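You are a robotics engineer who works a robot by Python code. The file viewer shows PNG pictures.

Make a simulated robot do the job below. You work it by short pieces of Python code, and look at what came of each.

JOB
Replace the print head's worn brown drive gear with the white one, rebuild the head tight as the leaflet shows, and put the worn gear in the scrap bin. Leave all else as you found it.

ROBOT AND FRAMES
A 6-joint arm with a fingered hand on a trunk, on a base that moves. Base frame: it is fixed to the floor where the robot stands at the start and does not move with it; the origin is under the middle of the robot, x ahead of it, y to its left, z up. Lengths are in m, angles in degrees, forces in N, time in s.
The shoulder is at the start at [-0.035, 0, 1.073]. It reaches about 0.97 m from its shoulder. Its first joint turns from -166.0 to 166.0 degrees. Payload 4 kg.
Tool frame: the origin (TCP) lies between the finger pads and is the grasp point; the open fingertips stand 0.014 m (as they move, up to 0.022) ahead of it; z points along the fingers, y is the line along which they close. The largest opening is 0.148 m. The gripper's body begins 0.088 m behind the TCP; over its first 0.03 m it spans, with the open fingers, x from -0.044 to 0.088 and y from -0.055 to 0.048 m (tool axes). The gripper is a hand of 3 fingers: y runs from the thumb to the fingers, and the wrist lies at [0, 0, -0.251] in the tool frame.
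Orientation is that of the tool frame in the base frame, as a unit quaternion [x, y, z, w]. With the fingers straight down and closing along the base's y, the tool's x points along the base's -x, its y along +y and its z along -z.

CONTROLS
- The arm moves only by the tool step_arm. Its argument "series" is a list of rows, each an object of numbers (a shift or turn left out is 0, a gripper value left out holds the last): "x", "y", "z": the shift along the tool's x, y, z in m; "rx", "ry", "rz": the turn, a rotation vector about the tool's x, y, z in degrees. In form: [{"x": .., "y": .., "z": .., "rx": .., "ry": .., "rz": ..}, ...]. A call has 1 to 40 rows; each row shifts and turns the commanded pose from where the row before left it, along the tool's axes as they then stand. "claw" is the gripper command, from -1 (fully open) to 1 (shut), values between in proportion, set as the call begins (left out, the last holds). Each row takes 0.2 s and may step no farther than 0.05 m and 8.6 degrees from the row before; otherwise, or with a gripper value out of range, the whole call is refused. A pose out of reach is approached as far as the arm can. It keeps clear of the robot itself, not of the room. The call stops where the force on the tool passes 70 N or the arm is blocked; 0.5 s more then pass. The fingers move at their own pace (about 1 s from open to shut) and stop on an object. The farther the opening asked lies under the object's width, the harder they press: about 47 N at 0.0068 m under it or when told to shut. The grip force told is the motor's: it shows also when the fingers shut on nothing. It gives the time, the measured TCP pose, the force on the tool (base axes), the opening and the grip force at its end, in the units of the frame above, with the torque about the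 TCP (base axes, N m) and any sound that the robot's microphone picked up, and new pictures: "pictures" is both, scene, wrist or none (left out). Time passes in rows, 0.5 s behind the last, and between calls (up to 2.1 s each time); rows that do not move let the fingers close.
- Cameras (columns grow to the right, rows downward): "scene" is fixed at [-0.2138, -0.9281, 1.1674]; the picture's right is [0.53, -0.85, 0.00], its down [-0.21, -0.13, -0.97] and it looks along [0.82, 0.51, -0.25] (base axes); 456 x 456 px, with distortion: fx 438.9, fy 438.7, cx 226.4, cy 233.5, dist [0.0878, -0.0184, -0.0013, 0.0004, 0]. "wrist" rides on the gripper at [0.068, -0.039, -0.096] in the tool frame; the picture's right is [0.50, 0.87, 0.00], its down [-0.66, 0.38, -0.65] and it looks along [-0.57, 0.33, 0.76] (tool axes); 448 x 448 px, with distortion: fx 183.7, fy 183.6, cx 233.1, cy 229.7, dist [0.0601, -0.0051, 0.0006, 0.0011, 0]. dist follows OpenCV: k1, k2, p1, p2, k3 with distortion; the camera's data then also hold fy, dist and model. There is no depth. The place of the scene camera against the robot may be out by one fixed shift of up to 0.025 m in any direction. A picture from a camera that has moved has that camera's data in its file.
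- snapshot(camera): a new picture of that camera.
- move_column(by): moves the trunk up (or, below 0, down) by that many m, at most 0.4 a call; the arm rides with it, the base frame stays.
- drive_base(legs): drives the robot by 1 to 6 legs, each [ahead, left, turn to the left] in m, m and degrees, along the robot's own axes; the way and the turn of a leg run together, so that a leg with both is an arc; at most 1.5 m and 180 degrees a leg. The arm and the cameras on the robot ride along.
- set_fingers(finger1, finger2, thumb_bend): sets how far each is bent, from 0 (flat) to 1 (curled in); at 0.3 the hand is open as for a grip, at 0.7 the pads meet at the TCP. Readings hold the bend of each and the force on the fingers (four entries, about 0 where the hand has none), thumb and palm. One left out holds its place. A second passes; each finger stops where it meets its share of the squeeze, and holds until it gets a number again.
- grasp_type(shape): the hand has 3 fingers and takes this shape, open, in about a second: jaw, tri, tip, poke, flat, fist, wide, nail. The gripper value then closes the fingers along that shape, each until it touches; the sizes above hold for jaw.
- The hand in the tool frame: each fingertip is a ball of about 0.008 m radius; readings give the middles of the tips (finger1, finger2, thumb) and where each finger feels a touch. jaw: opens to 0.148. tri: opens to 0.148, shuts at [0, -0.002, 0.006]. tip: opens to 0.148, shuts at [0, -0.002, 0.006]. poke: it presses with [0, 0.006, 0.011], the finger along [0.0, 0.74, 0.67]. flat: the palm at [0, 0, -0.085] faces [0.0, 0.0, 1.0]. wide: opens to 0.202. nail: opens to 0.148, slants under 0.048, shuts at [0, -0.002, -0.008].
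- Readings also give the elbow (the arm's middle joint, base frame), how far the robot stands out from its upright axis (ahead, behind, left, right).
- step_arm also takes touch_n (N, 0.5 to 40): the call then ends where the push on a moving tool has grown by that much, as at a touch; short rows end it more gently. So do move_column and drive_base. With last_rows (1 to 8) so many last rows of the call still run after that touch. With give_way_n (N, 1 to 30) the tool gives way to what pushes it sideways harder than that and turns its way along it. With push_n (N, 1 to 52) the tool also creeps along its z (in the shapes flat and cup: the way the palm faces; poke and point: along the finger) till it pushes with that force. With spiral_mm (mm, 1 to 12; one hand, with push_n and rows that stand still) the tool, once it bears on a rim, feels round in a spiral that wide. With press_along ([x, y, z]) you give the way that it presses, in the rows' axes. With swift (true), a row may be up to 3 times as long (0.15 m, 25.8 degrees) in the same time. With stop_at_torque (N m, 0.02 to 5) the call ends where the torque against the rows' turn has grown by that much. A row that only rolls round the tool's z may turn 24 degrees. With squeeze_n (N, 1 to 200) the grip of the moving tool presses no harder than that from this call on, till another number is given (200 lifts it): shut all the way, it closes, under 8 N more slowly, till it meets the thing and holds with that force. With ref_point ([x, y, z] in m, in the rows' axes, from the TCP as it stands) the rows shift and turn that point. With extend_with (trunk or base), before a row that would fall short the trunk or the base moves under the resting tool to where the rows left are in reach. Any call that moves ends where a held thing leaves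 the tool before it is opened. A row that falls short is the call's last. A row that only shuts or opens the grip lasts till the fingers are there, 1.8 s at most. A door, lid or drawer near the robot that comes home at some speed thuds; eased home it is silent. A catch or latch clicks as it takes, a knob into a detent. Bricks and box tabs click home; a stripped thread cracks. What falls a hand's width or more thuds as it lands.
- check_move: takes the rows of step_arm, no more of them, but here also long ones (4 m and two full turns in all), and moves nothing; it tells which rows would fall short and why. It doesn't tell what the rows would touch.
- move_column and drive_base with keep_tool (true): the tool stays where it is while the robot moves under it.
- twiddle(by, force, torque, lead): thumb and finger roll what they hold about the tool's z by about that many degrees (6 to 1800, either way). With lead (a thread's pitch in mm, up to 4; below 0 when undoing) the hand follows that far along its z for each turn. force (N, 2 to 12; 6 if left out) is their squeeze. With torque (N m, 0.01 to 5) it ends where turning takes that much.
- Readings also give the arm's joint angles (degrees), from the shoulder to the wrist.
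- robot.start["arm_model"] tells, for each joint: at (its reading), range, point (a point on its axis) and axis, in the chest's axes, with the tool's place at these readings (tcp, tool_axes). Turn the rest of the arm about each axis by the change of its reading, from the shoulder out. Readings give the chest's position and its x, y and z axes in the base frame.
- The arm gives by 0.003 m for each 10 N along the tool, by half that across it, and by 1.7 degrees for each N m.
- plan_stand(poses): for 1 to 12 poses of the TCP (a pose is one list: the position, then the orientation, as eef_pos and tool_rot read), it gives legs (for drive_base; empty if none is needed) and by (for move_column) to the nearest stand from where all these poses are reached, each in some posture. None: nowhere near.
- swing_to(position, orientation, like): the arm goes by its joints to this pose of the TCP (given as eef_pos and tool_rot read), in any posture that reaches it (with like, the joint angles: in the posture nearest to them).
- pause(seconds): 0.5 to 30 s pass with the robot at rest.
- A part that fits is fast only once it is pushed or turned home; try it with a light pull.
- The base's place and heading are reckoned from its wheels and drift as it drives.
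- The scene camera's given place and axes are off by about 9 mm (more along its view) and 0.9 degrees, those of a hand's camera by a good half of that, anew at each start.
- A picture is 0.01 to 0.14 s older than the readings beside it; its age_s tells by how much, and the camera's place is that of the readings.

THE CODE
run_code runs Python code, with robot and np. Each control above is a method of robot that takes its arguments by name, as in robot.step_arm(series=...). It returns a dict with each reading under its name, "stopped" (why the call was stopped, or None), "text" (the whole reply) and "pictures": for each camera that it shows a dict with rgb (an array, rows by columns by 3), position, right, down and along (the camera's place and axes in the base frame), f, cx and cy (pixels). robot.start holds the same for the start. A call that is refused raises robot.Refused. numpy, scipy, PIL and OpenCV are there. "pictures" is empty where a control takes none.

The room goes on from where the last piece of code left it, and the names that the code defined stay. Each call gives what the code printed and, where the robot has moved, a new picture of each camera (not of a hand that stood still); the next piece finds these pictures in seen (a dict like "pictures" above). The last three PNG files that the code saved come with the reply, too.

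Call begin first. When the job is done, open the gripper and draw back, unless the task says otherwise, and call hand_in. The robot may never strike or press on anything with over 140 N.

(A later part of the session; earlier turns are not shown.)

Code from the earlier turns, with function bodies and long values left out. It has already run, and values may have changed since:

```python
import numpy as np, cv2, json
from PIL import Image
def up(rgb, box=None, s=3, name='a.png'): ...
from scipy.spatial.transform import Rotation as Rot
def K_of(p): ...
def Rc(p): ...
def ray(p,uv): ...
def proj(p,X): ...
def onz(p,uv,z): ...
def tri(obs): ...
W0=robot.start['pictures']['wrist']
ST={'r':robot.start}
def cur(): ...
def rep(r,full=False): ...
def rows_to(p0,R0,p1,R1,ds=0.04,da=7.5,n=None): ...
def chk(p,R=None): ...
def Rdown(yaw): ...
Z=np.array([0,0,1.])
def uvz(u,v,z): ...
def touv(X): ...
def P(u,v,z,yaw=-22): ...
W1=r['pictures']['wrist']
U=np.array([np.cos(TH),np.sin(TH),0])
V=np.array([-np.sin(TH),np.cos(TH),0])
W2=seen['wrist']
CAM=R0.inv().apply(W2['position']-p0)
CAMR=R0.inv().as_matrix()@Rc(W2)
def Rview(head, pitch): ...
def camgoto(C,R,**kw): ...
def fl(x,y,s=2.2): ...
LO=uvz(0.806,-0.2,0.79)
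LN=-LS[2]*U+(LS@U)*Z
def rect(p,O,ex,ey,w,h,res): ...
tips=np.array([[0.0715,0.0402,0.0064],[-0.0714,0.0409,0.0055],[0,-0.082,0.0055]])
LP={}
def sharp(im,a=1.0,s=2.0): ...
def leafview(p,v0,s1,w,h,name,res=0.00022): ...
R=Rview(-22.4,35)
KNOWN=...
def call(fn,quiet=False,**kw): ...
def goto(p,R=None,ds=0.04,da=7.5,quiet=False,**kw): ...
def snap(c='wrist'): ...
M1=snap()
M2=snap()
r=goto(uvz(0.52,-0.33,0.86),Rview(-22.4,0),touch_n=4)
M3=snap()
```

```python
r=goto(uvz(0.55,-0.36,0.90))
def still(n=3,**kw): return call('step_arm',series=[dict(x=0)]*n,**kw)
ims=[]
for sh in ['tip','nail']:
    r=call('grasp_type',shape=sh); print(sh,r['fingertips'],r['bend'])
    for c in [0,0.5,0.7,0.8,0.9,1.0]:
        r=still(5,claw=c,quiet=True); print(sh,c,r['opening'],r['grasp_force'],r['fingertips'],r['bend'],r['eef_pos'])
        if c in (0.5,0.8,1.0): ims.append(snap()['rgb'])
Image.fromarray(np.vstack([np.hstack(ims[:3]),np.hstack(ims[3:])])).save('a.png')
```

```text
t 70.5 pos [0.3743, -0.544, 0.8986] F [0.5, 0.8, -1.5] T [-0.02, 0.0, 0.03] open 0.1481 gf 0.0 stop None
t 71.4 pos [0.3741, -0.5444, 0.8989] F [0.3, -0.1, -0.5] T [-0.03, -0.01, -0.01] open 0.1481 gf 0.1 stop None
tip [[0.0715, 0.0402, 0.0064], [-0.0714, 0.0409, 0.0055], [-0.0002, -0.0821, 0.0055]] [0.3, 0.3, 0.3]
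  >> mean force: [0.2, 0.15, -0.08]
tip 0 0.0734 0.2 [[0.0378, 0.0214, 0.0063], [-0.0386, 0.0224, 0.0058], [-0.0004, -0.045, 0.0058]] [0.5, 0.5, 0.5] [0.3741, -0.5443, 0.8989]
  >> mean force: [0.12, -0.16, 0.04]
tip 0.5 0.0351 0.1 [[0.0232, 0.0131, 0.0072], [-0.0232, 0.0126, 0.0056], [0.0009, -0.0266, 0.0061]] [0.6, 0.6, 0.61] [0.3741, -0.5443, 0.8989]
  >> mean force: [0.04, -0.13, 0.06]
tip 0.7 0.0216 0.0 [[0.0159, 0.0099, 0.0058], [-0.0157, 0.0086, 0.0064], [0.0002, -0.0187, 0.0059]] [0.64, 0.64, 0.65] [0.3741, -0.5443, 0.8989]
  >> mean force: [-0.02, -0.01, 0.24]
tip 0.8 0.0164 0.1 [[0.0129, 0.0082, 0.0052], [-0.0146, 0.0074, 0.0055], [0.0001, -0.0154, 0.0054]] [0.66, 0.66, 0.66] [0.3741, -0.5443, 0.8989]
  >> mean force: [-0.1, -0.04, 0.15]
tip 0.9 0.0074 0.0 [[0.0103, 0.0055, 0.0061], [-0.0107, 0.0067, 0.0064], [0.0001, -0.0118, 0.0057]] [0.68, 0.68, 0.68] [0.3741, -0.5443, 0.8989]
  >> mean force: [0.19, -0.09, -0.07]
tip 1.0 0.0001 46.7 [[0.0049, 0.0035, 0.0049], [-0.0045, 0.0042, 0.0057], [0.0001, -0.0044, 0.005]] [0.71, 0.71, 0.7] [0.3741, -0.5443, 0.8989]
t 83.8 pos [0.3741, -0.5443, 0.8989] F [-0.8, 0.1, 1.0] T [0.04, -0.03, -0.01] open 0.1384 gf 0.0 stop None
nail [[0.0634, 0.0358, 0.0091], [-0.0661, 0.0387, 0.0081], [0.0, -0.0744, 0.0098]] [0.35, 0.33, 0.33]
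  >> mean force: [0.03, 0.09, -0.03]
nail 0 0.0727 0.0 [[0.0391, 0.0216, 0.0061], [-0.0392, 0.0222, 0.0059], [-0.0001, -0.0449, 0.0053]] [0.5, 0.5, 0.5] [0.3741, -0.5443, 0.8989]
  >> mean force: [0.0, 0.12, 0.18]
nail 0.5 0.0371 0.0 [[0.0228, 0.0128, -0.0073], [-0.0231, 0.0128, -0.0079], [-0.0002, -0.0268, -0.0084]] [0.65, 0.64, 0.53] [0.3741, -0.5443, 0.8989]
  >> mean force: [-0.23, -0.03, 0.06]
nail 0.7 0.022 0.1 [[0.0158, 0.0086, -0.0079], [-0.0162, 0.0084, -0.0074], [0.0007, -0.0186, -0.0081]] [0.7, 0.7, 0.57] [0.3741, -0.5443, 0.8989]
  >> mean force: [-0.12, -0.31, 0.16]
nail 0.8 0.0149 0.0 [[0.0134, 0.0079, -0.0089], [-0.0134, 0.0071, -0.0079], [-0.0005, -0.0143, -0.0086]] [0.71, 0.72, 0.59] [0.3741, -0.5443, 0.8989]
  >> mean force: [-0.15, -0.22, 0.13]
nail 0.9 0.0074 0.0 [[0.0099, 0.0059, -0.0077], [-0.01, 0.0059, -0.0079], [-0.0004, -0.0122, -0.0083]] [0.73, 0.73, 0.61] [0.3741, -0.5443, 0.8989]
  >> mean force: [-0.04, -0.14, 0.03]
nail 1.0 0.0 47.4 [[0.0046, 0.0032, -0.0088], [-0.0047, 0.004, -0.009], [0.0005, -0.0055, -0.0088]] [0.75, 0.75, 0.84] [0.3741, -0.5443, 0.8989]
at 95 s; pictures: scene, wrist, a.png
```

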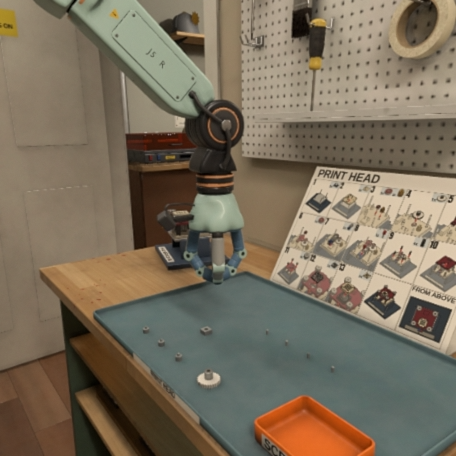

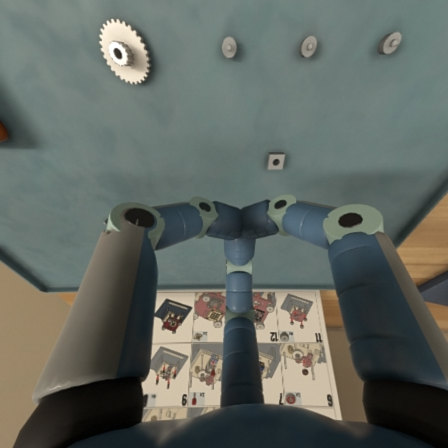

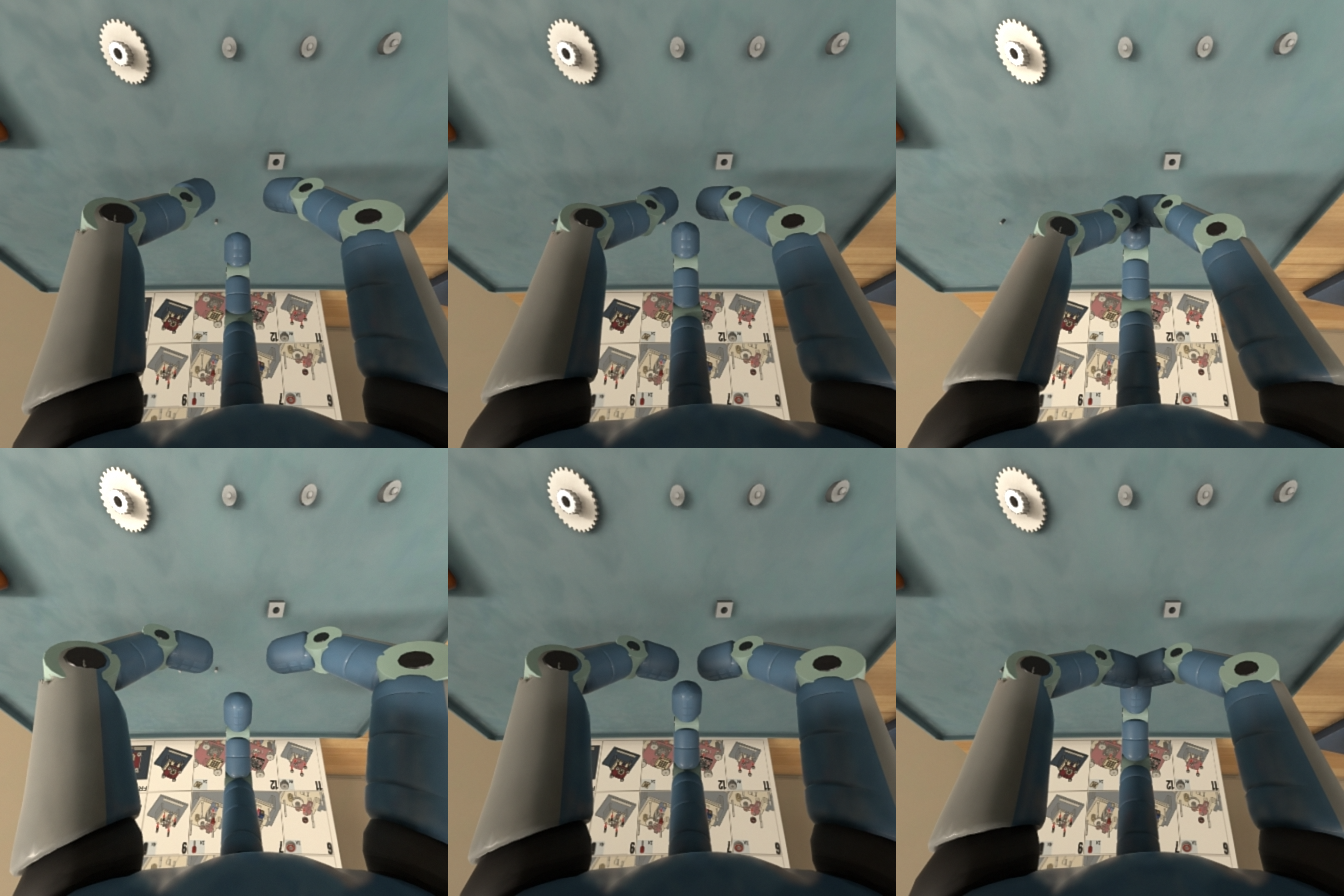

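```python
def snap(c='wrist'):
    r=robot.snapshot(camera=c); p=r['pictures'][c]
    p['eef']=np.array(ST['r']['eef_pos']); p['q']=np.array(ST['r']['tool_rot']); return p
r=call('grasp_type',shape='tip')
CAL=[]
c0=uvz(0.53,-0.40,0.87)
for yaw,dz,du,dv in [(-52,0,0,0),(-10,0.02,0,0),(-95,0.0,0,0),(-140,0.02,0,0),(-185,0,-0.02,0),(-230,0.02,-0.02,0),(-275,0.0,0,0),(-230,0.06,0,0),(-140,0.06,0,0),(-52,0.06,0.02,0)]:
    r=goto(c0+uvz(du,dv,dz),Rdown(yaw),quiet=True)
    if r['short'] or r['stopped']: break
    r=still(2,quiet=True)
    p=snap(); CAL.append(p)
    p0,R0=cur(); print(yaw,(p0-c0-uvz(du,dv,dz))*1000,np.degrees((Rdown(yaw).inv()*R0).as_rotvec()),R0.inv().apply(p['position']-p0),r['joint angles'])
Image.fromarray(np.vstack([np.hstack([p['rgb'] for p in CAL[i:i+3]]) for i in (0,3,6)])).save('a.png')
```

```text
t 96.0 pos [0.3741, -0.5443, 0.8989] F [0.7, -0.3, -0.2] T [0.01, -0.02, -0.02] open 0.1435 gf 0.1 stop None
  >> mean force: [0.31, 0.34, 0.11]
-52 [-1.0812 -0.8143 -0.3   ] [0.0502 0.103  0.2076] [ 0.067  -0.0388 -0.0962] [15.4, 26.5, 0.0, 102.7, 3.9, 41.8, -77.7]
  >> mean force: [-0.49, 0.09, 0.5]
-10 [ 1.1188  0.9857 -0.7   ] [ 0.01    0.1142 -0.2442] [ 0.068  -0.0375 -0.0969] [15.1, 24.3, 0.0, 102.4, 3.4, 44.1, -119.4]
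  >> mean force: [-0.11, 0.02, 0.16]
-95 [-0.5812  0.3857  1.5   ] [-0.2464 -0.0703  0.1058] [ 0.0669 -0.0399 -0.0961] [15.3, 25.9, 0.0, 103.4, 4.0, 41.1, -34.8]
  >> mean force: [-0.11, 0.31, 0.23]
-140 [-0.6812 -0.0143  0.2   ] [ 0.1077  0.0392 -0.1327] [ 0.0666 -0.0388 -0.0958] [15.4, 24.3, 0.0, 102.4, 3.7, 44.1, 10.2]
  >> mean force: [-0.08, 0.0, 0.15]
-185 [ 0.4097  0.8643 -0.3   ] [ 0.1195  0.1095 -0.1852] [ 0.0682 -0.0376 -0.0967] [15.8, 24.3, 0.0, 107.0, 4.3, 39.5, 54.0]
  >> mean force: [0.09, -0.06, -0.16]
-230 [ 0.7097 -0.8357 -0.2   ] [-0.3669  0.2975  0.1584] [ 0.0664 -0.0393 -0.0966] [15.7, 22.2, 0.0, 106.6, 3.4, 41.8, 100.3]
  >> mean force: [0.0, -0.16, -0.12]
-275 [-2.0812 -0.1143  0.4   ] [-0.0915 -0.2393  0.1058] [ 0.0675 -0.0386 -0.0959] [15.5, 26.1, 0.0, 103.2, 4.2, 41.5, 144.9]
  >> mean force: [0.13, -0.02, -0.06]
-230 [ 2.0188  2.2857 -1.1   ] [0.0484 0.1038 0.1584] [ 0.0676 -0.0377 -0.0963] [15.3, 20.6, 0.0, 100.9, 3.4, 49.1, 100.9]
  >> mean force: [-0.18, 0.06, 0.0]
-140 [-1.3812 -0.8143  0.8   ] [-0.0685 -0.1469 -0.2403] [ 0.0689 -0.0388 -0.0956] [15.6, 20.5, 0.0, 100.9, 3.1, 49.2, 10.6]
  >> mean force: [-0.1, -0.26, -0.24]
-52 [ 0.1278 -0.8929 -0.1   ] [-0.1055  0.3063  0.0544] [ 0.0673 -0.0384 -0.0965] [15.1, 23.4, 0.0, 95.9, 3.4, 51.6, -76.9]
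at 121 s; pictures: scene, wrist, a.png
```

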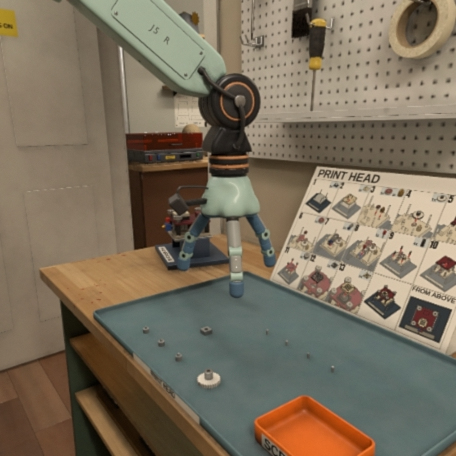

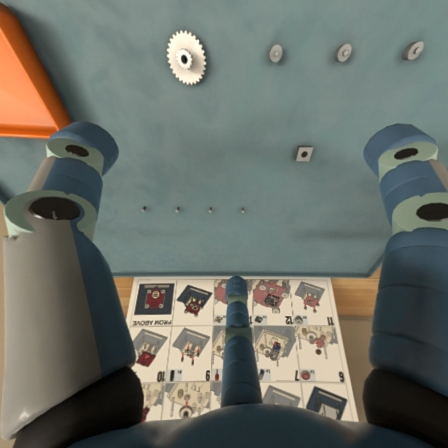

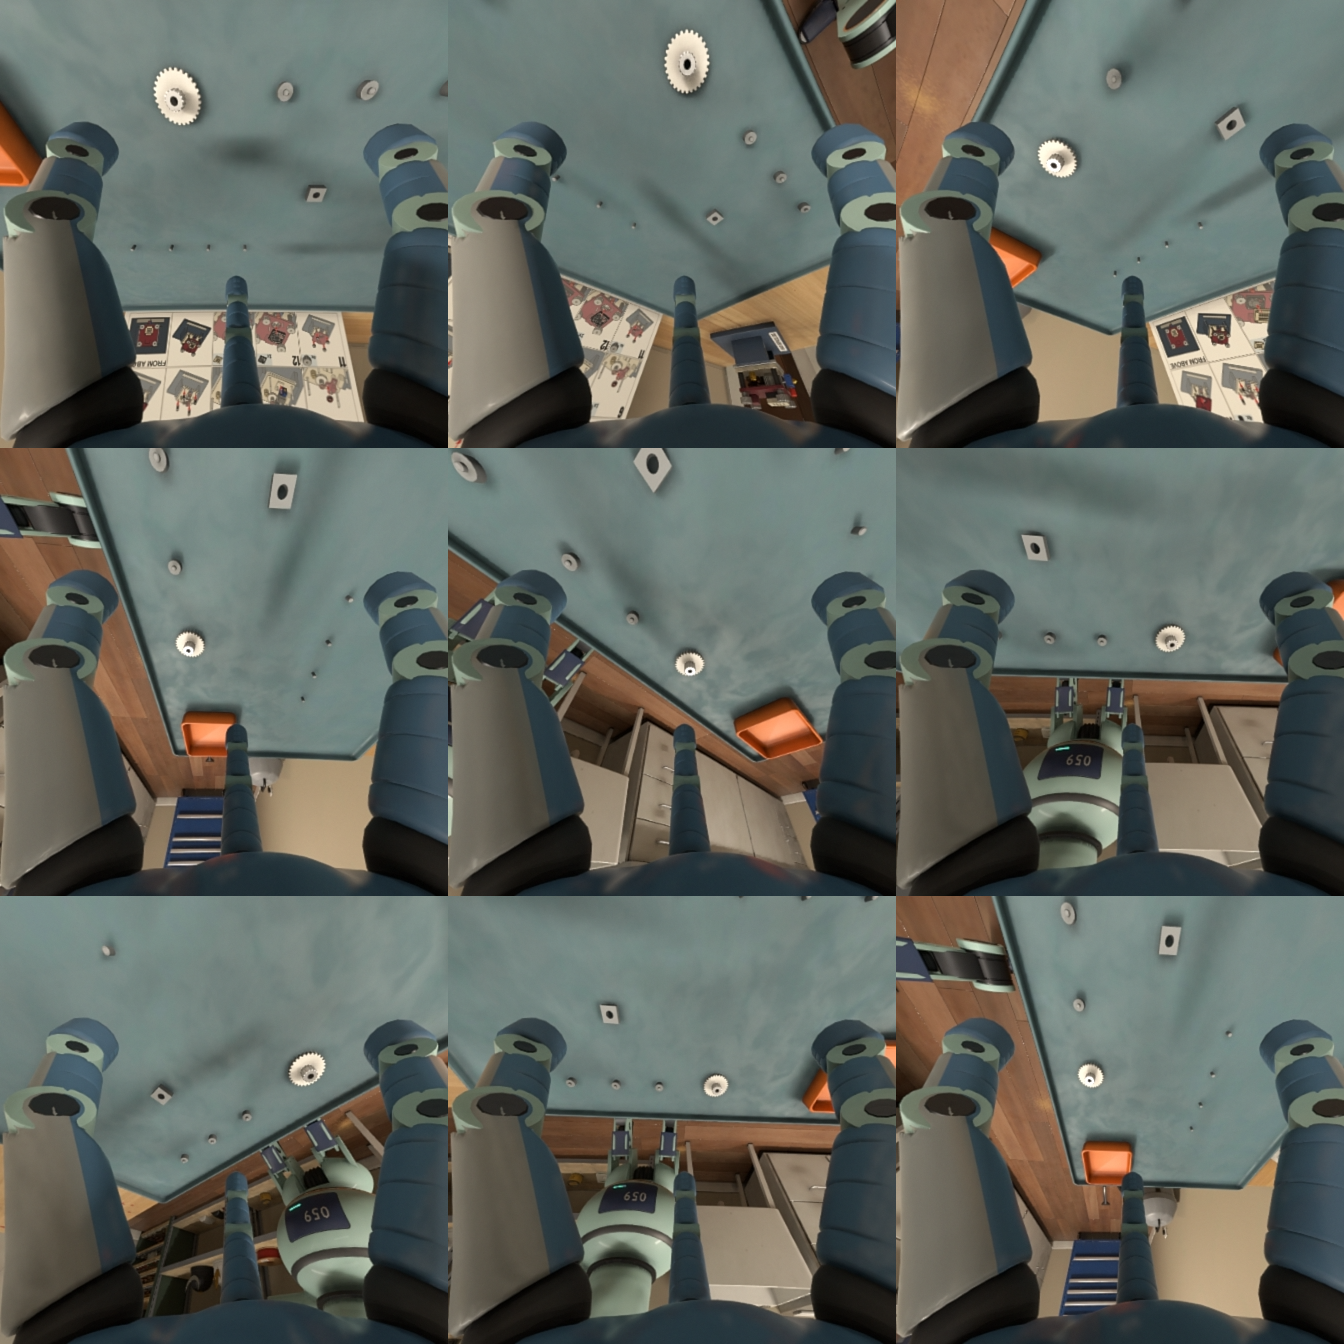

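```python
from scipy.optimize import least_squares
from scipy import ndimage as ndi
init={ 'sq':[(316,194),(266,217),(335,124),(282,43),(205,16),(139,100),(161,200),(161,118),(273,44),(304,154)],
       'gear':[(174,101),(239,64),(158,165),(189,201),(241,221),(274,194),(310,177),(269,190),(193,181),(184,59)]}
def blob(p,uv,dark=True,rad=6):
    g=cv2.cvtColor(p['rgb'],cv2.COLOR_RGB2GRAY).astype(np.float32)
    s=8; x0=int(round(uv[0]))-rad; y0=int(round(uv[1]))-rad
    if x0<0 or y0<0 or x0+2*rad+1>448 or y0+2*rad+1>448: return None
    P=cv2.resize(g[y0:y0+2*rad+1,x0:x0+2*rad+1],None,fx=s,fy=s,interpolation=cv2.INTER_CUBIC)
    if dark: P=-P
    n=P.shape[0]; c=n//2; w=2*s
    sub=P[c-w:c+w,c-w:c+w]; iy,ix=np.unravel_index(np.argmax(sub),sub.shape); iy+=c-w; ix+=c-w
    pk=P[iy,ix]; lo=np.percentile(P,8)
    for fr in (0.5,0.6,0.7):
        lab,_=ndi.label(P>lo+fr*(pk-lo)); m=lab==lab[iy,ix]
        if not(m[0].any() or m[-1].any() or m[:,0].any() or m[:,-1].any()): break
    else: return None
    yy,xx=np.nonzero(m); return np.array([x0+(xx.mean()+0.5)/s-0.5,y0+(yy.mean()+0.5)/s-0.5])
OBS=[]
for k,l in init.items():
    for i,uv in enumerate(l):
        b=blob(CAL[i],uv,True,9 if (k=='sq' and i in (3,4,8)) else 7)
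        if b is not None: OBS.append((k,i,b))
for k in init: print(k,tri([(CAL[i],b) for kk,i,b in OBS if kk==k]))
def corr(p,x):
    q=dict(p); Rm=Rc(p); q['position']=p['position']+Rm@x[:3]; R2=Rm@Rot.from_rotvec(x[3:6]).as_matrix()
    q['right'],q['down'],q['along']=R2.T; return q
def fit(OBS,views,X0):
    names=list(X0)
    def res(x):
        out=[]
        for k,i,b in OBS:
            j=names.index(k); out.append(proj(corr(views[i],x),x[6+3*j:9+3*j])[0]-b)
        out.append(x[:3]/0.02); 
        return np.concatenate(out)
    x0=np.concatenate([np.zeros(6)]+[X0[k] for k in names])
    s=least_squares(res,x0,loss='soft_l1',x_scale=0.001); return s,names
X0={k:tri([(CAL[i],b) for kk,i,b in OBS if kk==k])[0] for k in init}
s,names=fit(OBS,CAL,X0); print(s.x[:3]*1000,np.degrees(s.x[3:6]),s.x[6:]); print(s.fun[:-3].reshape(-1,2).round(2).tolist())
```

```text
sq (array([ 0.3996, -0.4997,  0.7777]), [0.0031, 0.0035, 0.0031, 0.003, 0.0025, 0.0028, 0.0047, 0.0032, 0.0044])
gear (array([ 0.2653, -0.5969,  0.7873]), [0.0024, 0.0052, 0.0012, 0.0018, 0.0046, 0.0032, 0.0048, 0.0081, 0.0054])
[-5.2105 -2.5576  5.1496] [-1.2798  0.9065 -0.6173] [ 0.3933 -0.5044  0.7896  0.2698 -0.5955  0.7994]
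[[-0.16, -0.21], [-0.57, -0.39], [0.54, 0.06], [0.79, -1.34], [0.95, 0.11], [0.36, 0.85], [-0.85, -0.33], [-0.73, 1.88], [-0.26, 0.04], [0.14, 0.33], [-0.98, -0.37], [0.48, -0.18], [0.28, -0.92], [-0.86, 0.04], [0.27, -0.6], [-0.51, 1.31], [1.76, 5.09], [-0.32, -0.21]]
at 121 s; pictures: none, as the robot has not moved
```

```python
XC=s.x[:6].copy()
CC=[corr(p,XC) for p in CAL]
X0={'sq':s.x[6:9],'gear':s.x[9:12]}
X0['p3']=tri([(CC[0],(286,91)),(CC[3],(175,119)),(CC[5],(206,193))])[0]
X0['p2']=tri([(CC[0],(369,90)),(CC[4],(122,114)),(CC[5],(153,191))])[0]
X0['p1']=tri([(CC[9],(414,50)),(CC[6],(184,263)),(CC[7],(122,187))])[0]
for j,(a,b) in enumerate([((245,248),(349,152)),((208,248),(328,195)),((171,248),(314,227)),((133,248),(303,251))]):
    X0['n%d'%j]=tri([(CC[0],a),(CC[3],b)])[0]
for k in X0: print(k,touv(X0[k]))
tiles=[]
for k in X0:
    row=[]
    for p in CC:
        row.append(rect(p,X0[k]+0.012*U+0.012*V,-V,-U,0.024,0.024,0.0002)[:120,:120])
    tiles.append(np.hstack(row))
im=np.vstack(tiles).copy()
for i in range(len(X0)):
    for j in range(len(CC)): cv2.drawMarker(im,(60+120*j,60+120*i),(255,0,0),cv2.MARKER_CROSS,8,1)
Image.fromarray(im).save('a.png')
```

```text
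sq [ 0.5558 -0.3164  0.7896]
gear [ 0.4764 -0.4477  0.7994]
p3 [ 0.4709 -0.3672  0.7895]
p2 [ 0.4705 -0.3066  0.7883]
p1 [ 0.4697 -0.2475  0.7891]
n0 [ 0.6385 -0.386   0.792 ]
n1 [ 0.6403 -0.4359  0.7902]
n2 [ 0.6425 -0.4866  0.7892]
n3 [ 0.6439 -0.5375  0.7883]
at 121 s; pictures: a.png
```

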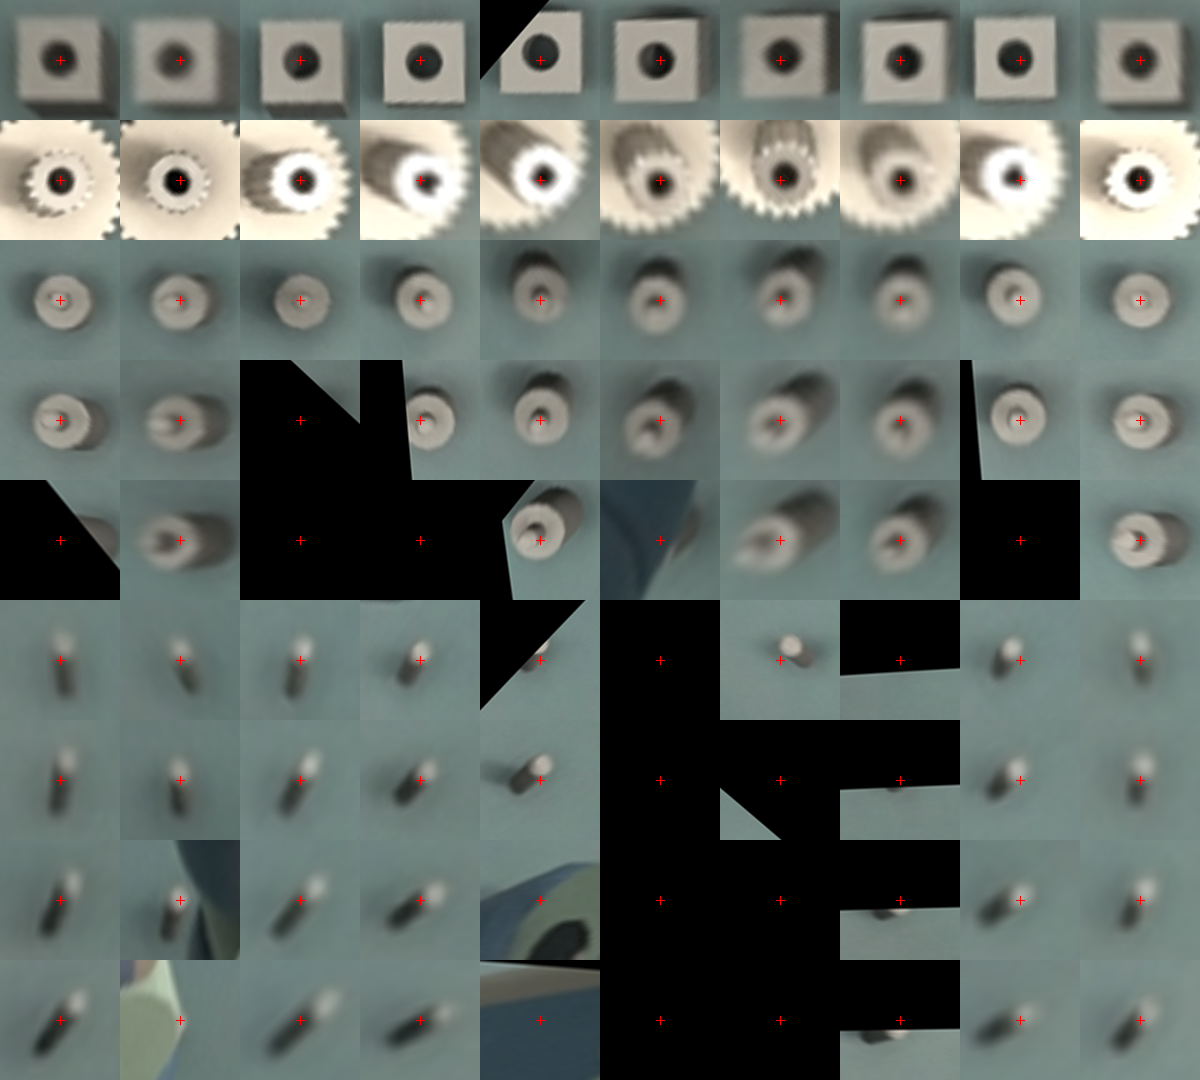

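```python
def pblob(p,X,dark,search=0.004,half=0.012,res=0.0002,chan='rg'):
    O=X+half*U+half*V; n=int(2*half/res)
    im=rect(p,O,-V,-U,2*half,2*half,res)[:n,:n].astype(np.float32)
    if (im.sum(2)==0).mean()>0.15: return None
    g=im[...,0]; g=cv2.GaussianBlur(g,(0,0),1.5)
    if dark: g=-g
    c=n//2; w=int(search/res); sub=g[c-w:c+w,c-w:c+w]; iy,ix=np.unravel_index(np.argmax(sub),sub.shape); iy+=c-w; ix+=c-w
    if dark: lo=np.median(g[c-30:c+30,c-30:c+30]); pk=g[iy,ix]
    else: lo=np.median(g); pk=g[iy,ix]
    lab,_=ndi.label(g>lo+0.5*(pk-lo)); m=ndi.binary_fill_holes(lab==lab[iy,ix])
    if m[0].any() or m[-1].any() or m[:,0].any() or m[:,-1].any(): return None
    yy,xx=np.nonzero(m); Y=O-V*xx.mean()*res-U*yy.mean()*res
    return proj(p,Y)[0]
bad={('p1',5),('p1',4),('n2',1),('n3',1),('n2',4),('n3',4),('n3',6),('n0',4),('p2',3),('p1',6),('p1',1),('p1',7),('p2',6),('p2',7)}
OBS=[]
for k in X0:
    for i,p in enumerate(CC):
        if (k,i) in bad: continue
        b=pblob(p,X0[k],k in('sq','gear'),0.005 if k[0]=='n' else 0.003)
        if b is not None: OBS.append((k,i,b))
print(len(OBS))
names=list(X0); nv=len(CAL)
def res2(x,sp,sr):
    out=[];off=6+3*len(names)
    vs=[]
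    for i in range(nv):
        q=corr(CAL[i],x[:6]); d=x[off+6*i:off+6*i+6]
        q['position']=q['position']+d[:3]; R2=Rot.from_rotvec(d[3:]).as_matrix()@Rc(q); q['right'],q['down'],q['along']=R2.T; vs.append(q)
    for k,i,b in OBS:
        j=names.index(k); out.append((proj(vs[i],x[6+3*j:9+3*j])[0]-b)/0.2)
    D=x[off:].reshape(-1,6); out.append((D[:,:3]/sp).ravel()); out.append((D[:,3:]/sr).ravel()); out.append(x[:3]/0.01)
    return np.concatenate(out)
x0=np.concatenate([XC]+[X0[k] for k in names]+[np.zeros(6*nv)])
s2=least_squares(res2,x0,loss='soft_l1',x_scale=0.001,args=(0.0006,np.radians(0.1)))
print(s2.x[:3]*1000,np.degrees(s2.x[3:6])); 
for j,k in enumerate(names): print(k,touv(s2.x[6+3*j:9+3*j]))
print('px rms',np.sqrt(np.mean((s2.fun[:2*len(OBS)]*0.2)**2)))
D=s2.x[6+3*len(names):].reshape(-1,6)
CAMm=np.mean([Rot.from_quat(p['q']).inv().apply(p['position']-p['eef']) for p in CAL],0); print(CAMm)
for i,p in enumerate(CAL):
    Rq=Rot.from_quat(p['q']); e=p['eef']+Rq.apply(CAMm)-p['position']
    print(i,(D[i,:3]*1000).round(2),np.degrees(D[i,3:]).round(2),'eef-cam',(e*1000).round(2), np.degrees(Rot.from_matrix(Rq.inv().as_matrix()@Rc(p)@CAMR.T).as_rotvec()).round(2))
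```

```text
60
[-3.8438  2.6081  4.1211] [-0.6168  0.1317  0.2859]
sq [ 0.5572 -0.3181  0.7956]
gear [ 0.4763 -0.4459  0.8055]
p3 [ 0.472  -0.3672  0.7961]
p2 [ 0.4728 -0.3076  0.7957]
p1 [ 0.4746 -0.2823  0.8451]
n0 [ 0.6405 -0.3888  0.7962]
n1 [ 0.6397 -0.4384  0.7965]
n2 [ 0.6392 -0.4883  0.7963]
n3 [ 0.6387 -0.5379  0.7964]
px rms 0.20586560445012134
[ 0.0674 -0.0385 -0.0963]
0 [ 0.03  0.09 -0.11] [0.08 0.05 0.08] eef-cam [-0.12  0.48  0.02] [ 0.12 -0.02  0.2 ]
1 [-0.1  -0.52  0.09] [-0.04 -0.01  0.03] eef-cam [ 0.4  -1.18 -0.59] [0.13 0.04 0.19]
2 [0.47 0.64 0.06] [-0.01 -0.02  0.01] eef-cam [1.4  0.46 0.22] [ 0.05 -0.    0.22]
3 [0.42 0.45 0.06] [ 0.03 -0.1  -0.03] eef-cam [0.78 0.36 0.49] [ 0.07 -0.18  0.2 ]
4 [-0.47  0.25 -0.16] [0.05 0.01 0.03] eef-cam [-0.66  0.97 -0.42] [ 0.13 -0.07  0.19]
5 [ 0.09 -0.53 -0.52] [-0.05 -0.03  0.05] eef-cam [ 0.06 -1.3  -0.33] [ 0.17 -0.17  0.27]
6 [-0.16  0.52  0.64] [ 0.06  0.04 -0.05] eef-cam [-0.09  0.09  0.32] [0.24 0.06 0.18]
7 [ 0.18 -0.01  0.48] [ 0.01  0.   -0.01] eef-cam [ 0.53  0.7  -0.08] [ 0.05 -0.05  0.02]
8 [-0.47 -0.84  0.14] [-0.1   0.07 -0.05] eef-cam [-0.91 -1.16  0.65] [ 0.05 -0.01  0.19]
9 [-0.01 -0.24 -0.93] [-0.03  0.02 -0.05] eef-cam [-0.19  0.06 -0.25] [ 0.25 -0.01  0.01]
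at 121 s; pictures: none, as the robot has not moved
```

```python
XC=s2.x[:6].copy()
for j,k in enumerate(names): X0[k]=s2.x[6+3*j:9+3*j].copy()
X0['p1']=uvz(0.4735,-0.2478,0.7958)
CMD={'p':cur()[0],'R':cur()[1]}
def resync(): CMD['p'],CMD['R']=cur()
def run_rows(rows,quiet=False,**kw):
    r=call('step_arm',quiet=quiet,series=rows,**kw)
    if r['stopped'] or r['short'] or 'push_n' in kw or 'give_way_n' in kw: resync()
    else:
        for w in rows:
            CMD['p']=CMD['p']+CMD['R'].apply([w.get('x',0),w.get('y',0),w.get('z',0)])
            CMD['R']=CMD['R']*Rot.from_rotvec(np.radians([w.get('rx',0),w.get('ry',0),w.get('rz',0)]))
    return r
def go(p,R=None,ds=0.04,da=7.5,quiet=False,settle=0,**kw):
    if R is None: R=CMD['R']
    rows=rows_to(CMD['p'],CMD['R'],p,R,ds,da)+[dict(x=0)]*settle
    while rows:
        r=run_rows(rows[:40],quiet=quiet,**kw); rows=rows[40:]
        if r['stopped'] or r['short']: break
    return r
KNOWN=KNOWN+('mean force',)
def snap(c='wrist'):
    r=robot.snapshot(camera=c); p=r['pictures'][c]
    p['eef']=np.array(ST['r']['eef_pos']); p['q']=np.array(ST['r']['tool_rot']); p['cp']=CMD['p'].copy(); p['cR']=CMD['R']; return p
CAL2=[]
def tilt(ax,a): return Rot.from_rotvec(np.radians(a)*ax)
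for yaw,T,du,dv,dz in [(-52,tilt(V,0),0,0.03,0),(-52,tilt(V,25),-0.04,0.03,0.02),(-52,tilt(V,-20),0.01,0.03,0.02),(-52,tilt(U,25),0,0.03,0.03),(-52,tilt(U,-25),0,0.03,0.03),(-52,tilt(V,0),0,0.03,0),(-140,tilt(U,25),0,0,0.03),(-140,tilt(U,-25),0,0,0.03),(-232,tilt(V,-20),0,0,0.03),(-232,tilt(V,20),0,0,0.03),(-52,tilt(V,0),0,0.03,0),(-52,tilt(V,0),0,0.031,0),(-52,tilt(V,0),0,0.032,0),(-52,tilt(V,0),0,0.031,0),(-52,tilt(V,0),0,0.030,0)]:
    tgt=c0+uvz(du,dv,dz)
    if abs(np.degrees((CMD['R'].inv()*T*Rdown(yaw)).magnitude()))>150: go(tgt+0.03*Z,Rdown(-140),quiet=True)
    r=go(tgt,T*Rdown(yaw),quiet=True,settle=2)
    if r['short'] or r['stopped']: break
    p=snap(); CAL2.append(p)
    p0,R0=cur(); print(yaw,((p0-CMD['p'])*1000).round(2),((p['position']-R0.apply(CAMm)-CMD['p'])*1000).round(2),np.degrees((CMD['R'].inv()*R0).as_rotvec()).round(2))
```

```text
-52 [ 0.09  1.95 -0.6 ] [-0.5   0.64 -1.92] [ 0.05 -0.15 -0.05]
-52 [-0.63  0.91  0.3 ] [-0.65 -0.52 -0.22] [ 0.17 -0.21  0.19]
-52 [ 1.74  0.26 -1.3 ] [ 1.63  1.18 -1.38] [ 0.14 -0.27 -0.53]
-52 [0.59 0.15 0.8 ] [-0.17  1.16  0.54] [ 0.09 -0.36 -0.08]
-52 [0.39 0.45 0.7 ] [-1.21  0.22 -0.2 ] [ 0.39 -0.26 -0.07]
-52 [ 0.49  0.25 -0.6 ] [-0.15  0.2  -0.21] [-0.05 -0.1   0.21]
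-140 [0.22 0.59 0.3 ] [ 1.13 -0.27  0.04] [-0.2  -0.08 -0.02]
-140 [0.42 0.89 0.4 ] [ 0.11  2.26 -0.83] [-0.13 -0.06 -0.01]
-232 [0.72 0.19 0.6 ] [2.35 0.55 0.32] [-0.14  0.17 -0.1 ]
-232 [0.42 0.69 0.5 ] [1.35 0.29 0.35] [-0.16  0.25 -0.07]
-52 [-0.01  0.55  0.5 ] [-0.49  0.46 -0.66] [-0.1  -0.21 -0.15]
-52 [-0.49 -0.38  0.5 ] [-1.25 -0.64 -0.81] [-0.05 -0.1   0.05]
-52 [ 0.62 -0.6  -1.2 ] [ 0.18 -0.73  0.58] [ 0.05 -0.15  0.05]
-52 [ 1.01  0.32 -1.2 ] [0.65 0.36 0.59] [-0.05 -0.1   0.05]
-52 [ 0.19 -0.85  0.5 ] [-1.17 -1.11 -1.31] [-0.05 -0.1   0.05]
at 149 s; pictures: scene, wrist
```

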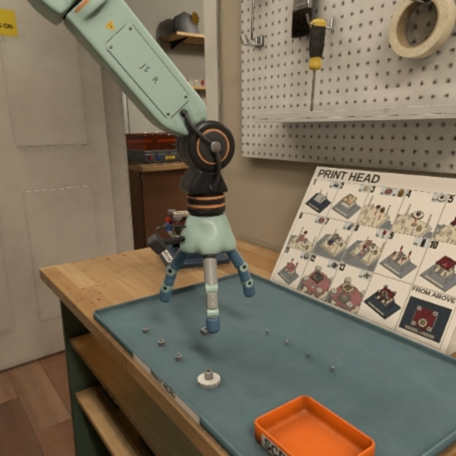

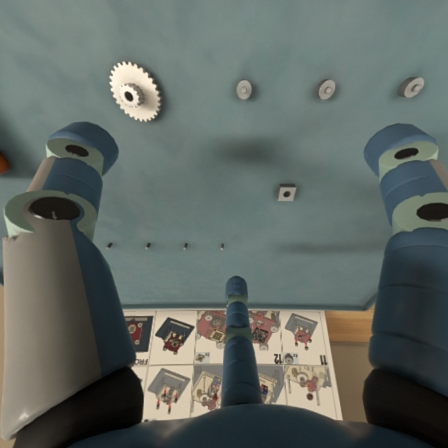

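```python
ALL=CAL+CAL2
CAMm=np.mean([Rot.from_quat(p['q']).inv().apply(p['position']-p['eef']) for p in ALL],0)
CAMRm=Rot.from_matrix([Rot.from_quat(p['q']).inv().as_matrix()@Rc(p) for p in ALL]).mean()
print(CAMm,CAMRm.as_matrix())
def toolpose(p):
    R1=Rot.from_quat(p['q']); R2=Rot.from_matrix(Rc(p))*CAMRm.inv()
    R=Rot.concatenate([R1,R2]).mean(); return 0.5*(p['eef']+p['position']-R2.apply(CAMm)),R
def mkcam(p,tp,tR,cp,cR):
    q=dict(p); q['position']=tp+tR.apply(cp); q['right'],q['down'],q['along']=(tR*cR).as_matrix().T; q['tp']=tp; q['tR']=tR; return q
cp0=CAMm+CAMRm.apply(XC[:3]); cR0=CAMRm*Rot.from_rotvec(XC[3:])
TP=[toolpose(p) for p in ALL]
CC=[mkcam(p,*t,cp0,cR0) for p,t in zip(ALL,TP)]
def visible(p,X):
    uv=proj(p,X)[0]
    if not(10<uv[0]<438 and 10<uv[1]<275): return False
    if uv[1]>112 and (uv[0]<130 or uv[0]>355): return False
    if uv[1]>262 and 215<uv[0]<258: return False
    return True
OBS=[]
for k in X0:
    for i,p in enumerate(CC):
        if not visible(p,X0[k]): continue
        o=X0[k]-p['position']; 
        if k[0]=='p' and -o[2]/np.linalg.norm(o)<0.72: continue
        b=pblob(p,X0[k],k in('sq','gear'),0.003)
        if b is not None and np.linalg.norm(b-proj(p,X0[k])[0])<4: OBS.append((k,i,b))
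print(len(OBS)); nv=len(ALL); off=6+3*len(names)
def fproj(p,X):
    Y=(X-p['position'])@Rc(p); x=Y[...,0]/Y[...,2]; y=Y[...,1]/Y[...,2]; k1,k2,p1,p2,k3=p['dist']; r2=x*x+y*y; f=1+k1*r2+k2*r2*r2
    return np.stack([p['f']*(x*f+2*p1*x*y+p2*(r2+2*x*x))+p['cx'],p['fy']*(y*f+p1*(r2+2*y*y)+2*p2*x*y)+p['cy']],-1)
def res3(x):
    D=x[off:].reshape(-1,6); cR=cR0*Rot.from_rotvec(x[3:6])
    vs=[mkcam(ALL[i],TP[i][0]+D[i,:3],Rot.from_rotvec(D[i,3:])*TP[i][1],cp0+x[:3],cR) for i in range(nv)]
    out=[(fproj(vs[i],x[6+3*names.index(k):9+3*names.index(k)])-b)/0.2 for k,i,b in OBS]
    out+=[(D[:,:3]/0.00045).ravel(),(D[:,3:]/np.radians(0.06)).ravel()]
    return np.concatenate(out)
s3=least_squares(res3,np.concatenate([np.zeros(6)]+[X0[k] for k in names]+[np.zeros(6*nv)]),loss='soft_l1',x_scale=0.001)
cov=np.linalg.inv(s3.jac.T@s3.jac); print('d',s3.x[:3]*1000,np.degrees(s3.x[3:6]),'sd',np.sqrt(np.diag(cov))[:3]*1000,np.degrees(np.sqrt(np.diag(cov))[3:6]))
print('px rms',np.sqrt(np.mean((s3.fun[:2*len(OBS)]*0.2)**2)))
CP=cp0+s3.x[:3]; CR=cR0*Rot.from_rotvec(s3.x[3:6]); print(CP)
for j,k in enumerate(names): X0[k]=s3.x[6+3*j:9+3*j].copy(); print(k,touv(X0[k]))
D=s3.x[off:].reshape(-1,6)
for i in range(10,nv): print(i,(touv(TP[i][0]+D[i,:3]-ALL[i]['cp'])*1000).round(2),np.degrees((Rot.from_rotvec(D[i,3:])*TP[i][1]*ALL[i]['cR'].inv()).as_rotvec()).round(2),(D[i,:3]*1000).round(2))
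```

```text
[ 0.0677 -0.0389 -0.0961] [[ 0.5002 -0.6552 -0.5662]
 [ 0.8659  0.3792  0.3261]
 [ 0.001  -0.6534  0.757 ]]
161
d [-0.5462 -0.8419  1.4757] [ 0.0656  0.5389 -0.4987] sd [0.396  0.3124 0.6648] [0.0632 0.0917 0.1045]
px rms 0.15053882331977808
[ 0.0611 -0.0407 -0.0932]
sq [ 0.5565 -0.3169  0.7923]
gear [ 0.4766 -0.4468  0.8024]
p3 [ 0.4713 -0.3674  0.7929]
p2 [ 0.4712 -0.3073  0.7929]
p1 [ 0.4713 -0.2473  0.7928]
n0 [ 0.6416 -0.3871  0.7929]
n1 [ 0.6415 -0.4372  0.793 ]
n2 [ 0.6414 -0.4875  0.793 ]
n3 [ 0.6411 -0.5371  0.7936]
10 [-0.21  1.34 -2.48] [-0.17 -0.07  0.01] [ 0.31  0.02 -1.32]
11 [-0.73  0.17 -0.03] [-0.28  0.11 -0.03] [-0.03  0.16 -0.03]
12 [ 0.86  0.81 -0.94] [-0.46  0.03  0.34] [-0.7  -0.28  0.29]
13 [ 0.75 -0.1   0.85] [-0.35 -0.15 -0.08] [ 0.28 -0.95  0.07]
14 [0.11 0.53 0.27] [-0.39  0.04  0.09] [ 0.37  0.04 -0.09]
15 [-0.17  0.96 -0.08] [-0.06 -0.05 -0.07] [-0.12  0.64  0.28]
16 [-0.12  0.25 -0.44] [-0.11  0.03  0.01] [-0.56  0.27 -0.61]
17 [ 0.12  0.62 -0.12] [-0.2  -0.1   0.02] [ 0.01 -0.85 -0.14]
18 [1.12 0.42 0.06] [-0.35  0.06  0.08] [-0.03 -0.22 -0.43]
19 [0.19 0.69 0.3 ] [-0.27 -0.05  0.14] [-0.31  0.11 -0.23]
20 [-0.31  0.32 -0.07] [-0.11 -0.11  0.03] [ 0.05 -0.03  0.  ]
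21 [-0.35 -0.72 -0.05] [-0.1  -0.07  0.06] [ 0.1  -0.02  0.03]
22 [ 0.22 -0.79 -0.09] [-0.14 -0.03  0.02] [-0.7  -0.23  0.15]
23 [ 0.21  0.16 -0.04] [-0.11 -0.06  0.03] [-0.73 -0.27  0.2 ]
24 [ 0.4  -0.27 -0.1 ] [-0.1  -0.1   0.04] [0.54 0.59 0.19]
at 149 s; pictures: none, as the robot has not moved
```

```python
import time
def cal(p):
    if 'eef' in p: tp,tR=toolpose(p)
    else:
        tR=Rot.from_matrix(Rc(p))*CAMRm.inv(); tp=p['position']-tR.apply(CAMm)
    return mkcam(p,tp,tR,CP,CR)
def look():
    return cal(snap())
w0,w1,w2=cal(W0),cal(W1),cal(W2)
for n,a,b in [('fan',(434/2.2,720/2.2),(431/2.2,606/2.2)),('c1',(453/2.2,610/2.2),(456/2.2,448/2.2)),('c2',(361/2.2,631/2.2),(325/2.2,490/2.2)),('tab',(664/2.2,617/2.2),(762/2.2,468/2.2)),('mat',(520/2.2,468/2.2),(581/2.2,55/2.2)),('mat2',(314/2.2,596/2.2),(246/2.2,411/2.2))]:
    X,e=tri([(w0,a),(w1,b)]); print(n,touv(X),e)
print('door',[touv(onz(p,(a/2.2,b/2.2),0)) for p,a,b in [(w1,590,590),(w1,840,478),(w0,805,530),(w0,655,588)]])
print('table',[touv(onz(w1,(a/2.2,b/2.2),0.78)) for a,b in [(762,468),(580,20),(500,592),(250,600)]])
AM=robot.start['arm_model']
def fk(q):
    R=np.eye(3);t=np.zeros(3);pts=[]
    for i in range(7):
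        a=np.array(AM['axis'][i]);pt=np.array(AM['point'][i]); pts.append(R@pt+t)
        if np.linalg.norm(a)<0.5: continue
        Ri=Rot.from_rotvec(a/np.linalg.norm(a)*np.radians(q[i]-AM['at'][i])).as_matrix()
        t=t+R@(pt-Ri@pt); R=R@Ri
    return R@np.array(AM['tcp'])+t,R,pts
for j4 in (2,10,20,30,40,50,60):
    p,R,pts=fk([0,60,0,j4,0,60,0]); print(j4,np.linalg.norm(pts[5]-pts[1]))
```

```text
fan [0.7708 0.1293 0.8992] [0.0007, 0.0007]
c1 [0.666  0.0396 0.7897] [0.0, 0.0]
c2 [ 0.8288 -0.0085  0.788 ] [0.0002, 0.0002]
tab [0.411  0.2762 0.7805] [0.0016, 0.0016]
mat [ 0.4166 -0.1207  0.7906] [0.0, 0.0]
mat2 [ 0.8002 -0.1173  0.7925] [0.0001, 0.0001]
door [array([1.1068, 1.3355, 0.    ]), array([0.0865, 1.2933, 0.    ]), array([0.03  , 1.2821, 0.    ]), array([0.6538, 1.2874, 0.    ])]
table [array([0.4099, 0.2785, 0.78  ]), array([ 0.4089, -0.1326,  0.78  ]), array([0.7947, 0.2806, 0.78  ]), array([1.106, 0.06 , 0.78 ])]
2 0.7211899891306984
10 0.7238647403459051
20 0.7222568063302653
30 0.7151607867002777
40 0.7026309501200839
50 0.6847631483744847
60 0.6616941322949105
at 149 s; pictures: none, as the robot has not moved
```

```python
r=go(uvz(0.55,-0.30,0.96),Rdown(-52.4))
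r=call('move_column',by=0.09); resync()
def basepos():
    x,y,h=ST['r']['robot x, y, heading']; return touv(np.array([x,y,0]))[:2],h
def drive_to(u,v,head=-22.4,**kw):
    x,y,h=ST['r']['robot x, y, heading']; d=uvz(u,v,0)-np.array([x,y,0]); hr=np.radians(h)
    leg=[float(d[0]*np.cos(hr)+d[1]*np.sin(hr)),float(-d[0]*np.sin(hr)+d[1]*np.cos(hr)),float(head-h)]
    r=call('drive_base',legs=[leg],**kw); resync(); print(leg,basepos(),r['stands out']); return r
print(basepos())
r=drive_to(0.11,0.07)
p=look(); up(p['rgb'],None,2.2,'a.png')
```

```text
t 150.1 pos [0.3952, -0.4847, 0.96] F [0.6, 0.3, 0.5] T [0.03, -0.02, 0.02] open 0.146 gf 0.1 stop None
t 151.7 pos [0.3933, -0.4869, 1.0474] F [0.1, -0.1, -0.1] T [-0.03, 0.02, -0.03] open 0.146 gf 0.1 stop None
(array([ 0.0764, -0.2725]), -21.9)
t 155.6 pos [0.5558, -0.1903, 1.0495] F [0.1, -0.9, -0.2] T [-0.02, 0.0, -0.02] open 0.146 gf 0.0 stop None
[0.03656396696932929, 0.34223538106217416, -0.5] (array([0.1132, 0.0695]), -22.6) [0.568, 0.26, 0.37, 0.26]
at 156 s; pictures: scene, wrist, a.png
```

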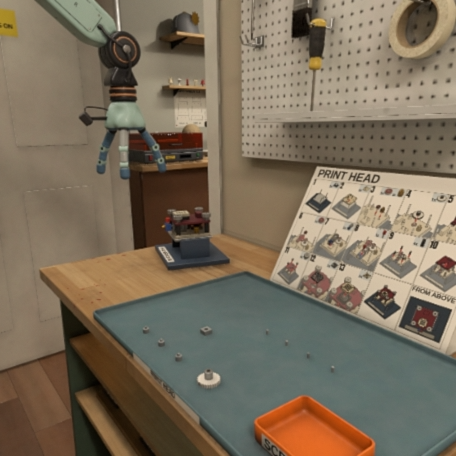

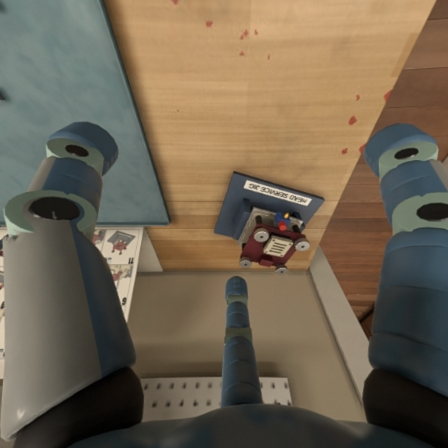

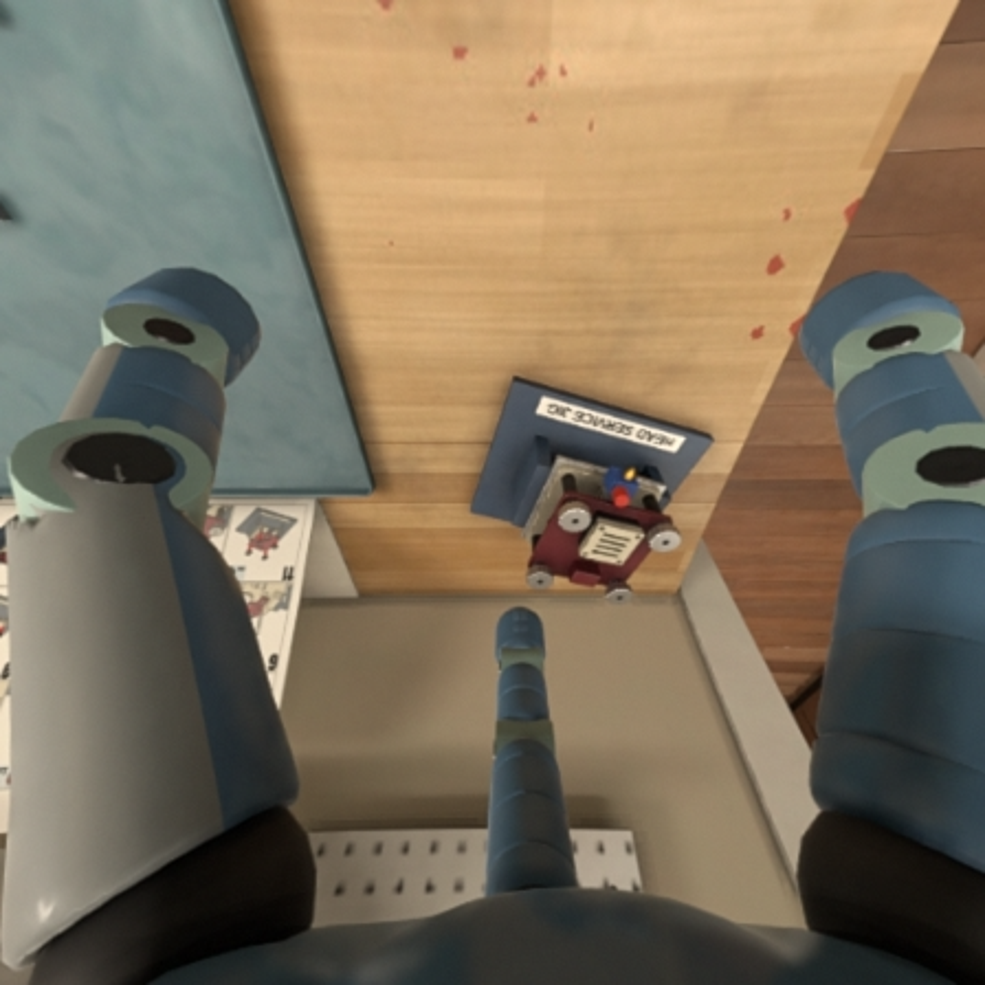

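```python
H0=p
for a in [(574,517),(664,539),(540,577),(619,592)]: print(touv(onz(p,(a[0]/2.2-0.27,a[1]/2.2-0.27),0.903)))
chk(uvz(0.77,0.12,0.96),Rdown(-52.4))
r=go(uvz(0.76,0.12,0.95),Rdown(-69),settle=2); print(r['joint angles'])
H1=look(); up(H1['rgb'],(110,80,370,340),4,'a.png')
```

```text
[0.7378 0.0815 0.903 ]
[0.7636 0.1599 0.903 ]
[0.815 0.057 0.903]
[0.8379 0.1346 0.903 ]
every row is in reach
fingertips at the last pose, as now bent (base frame): [[0.746, -0.1, 0.954], [0.833, -0.213, 0.954], [0.692, -0.232, 0.955]]
t 157.3 pos [0.7479, -0.1783, 0.9507] F [0.1, 0.6, 0.8] T [-0.02, -0.03, -0.01] open 0.146 gf 0.0 stop None
[-4.9, 53.8, 0.0, 61.3, -0.4, 60.7, -38.7]
at 157 s; pictures: scene, wrist, a.png
```

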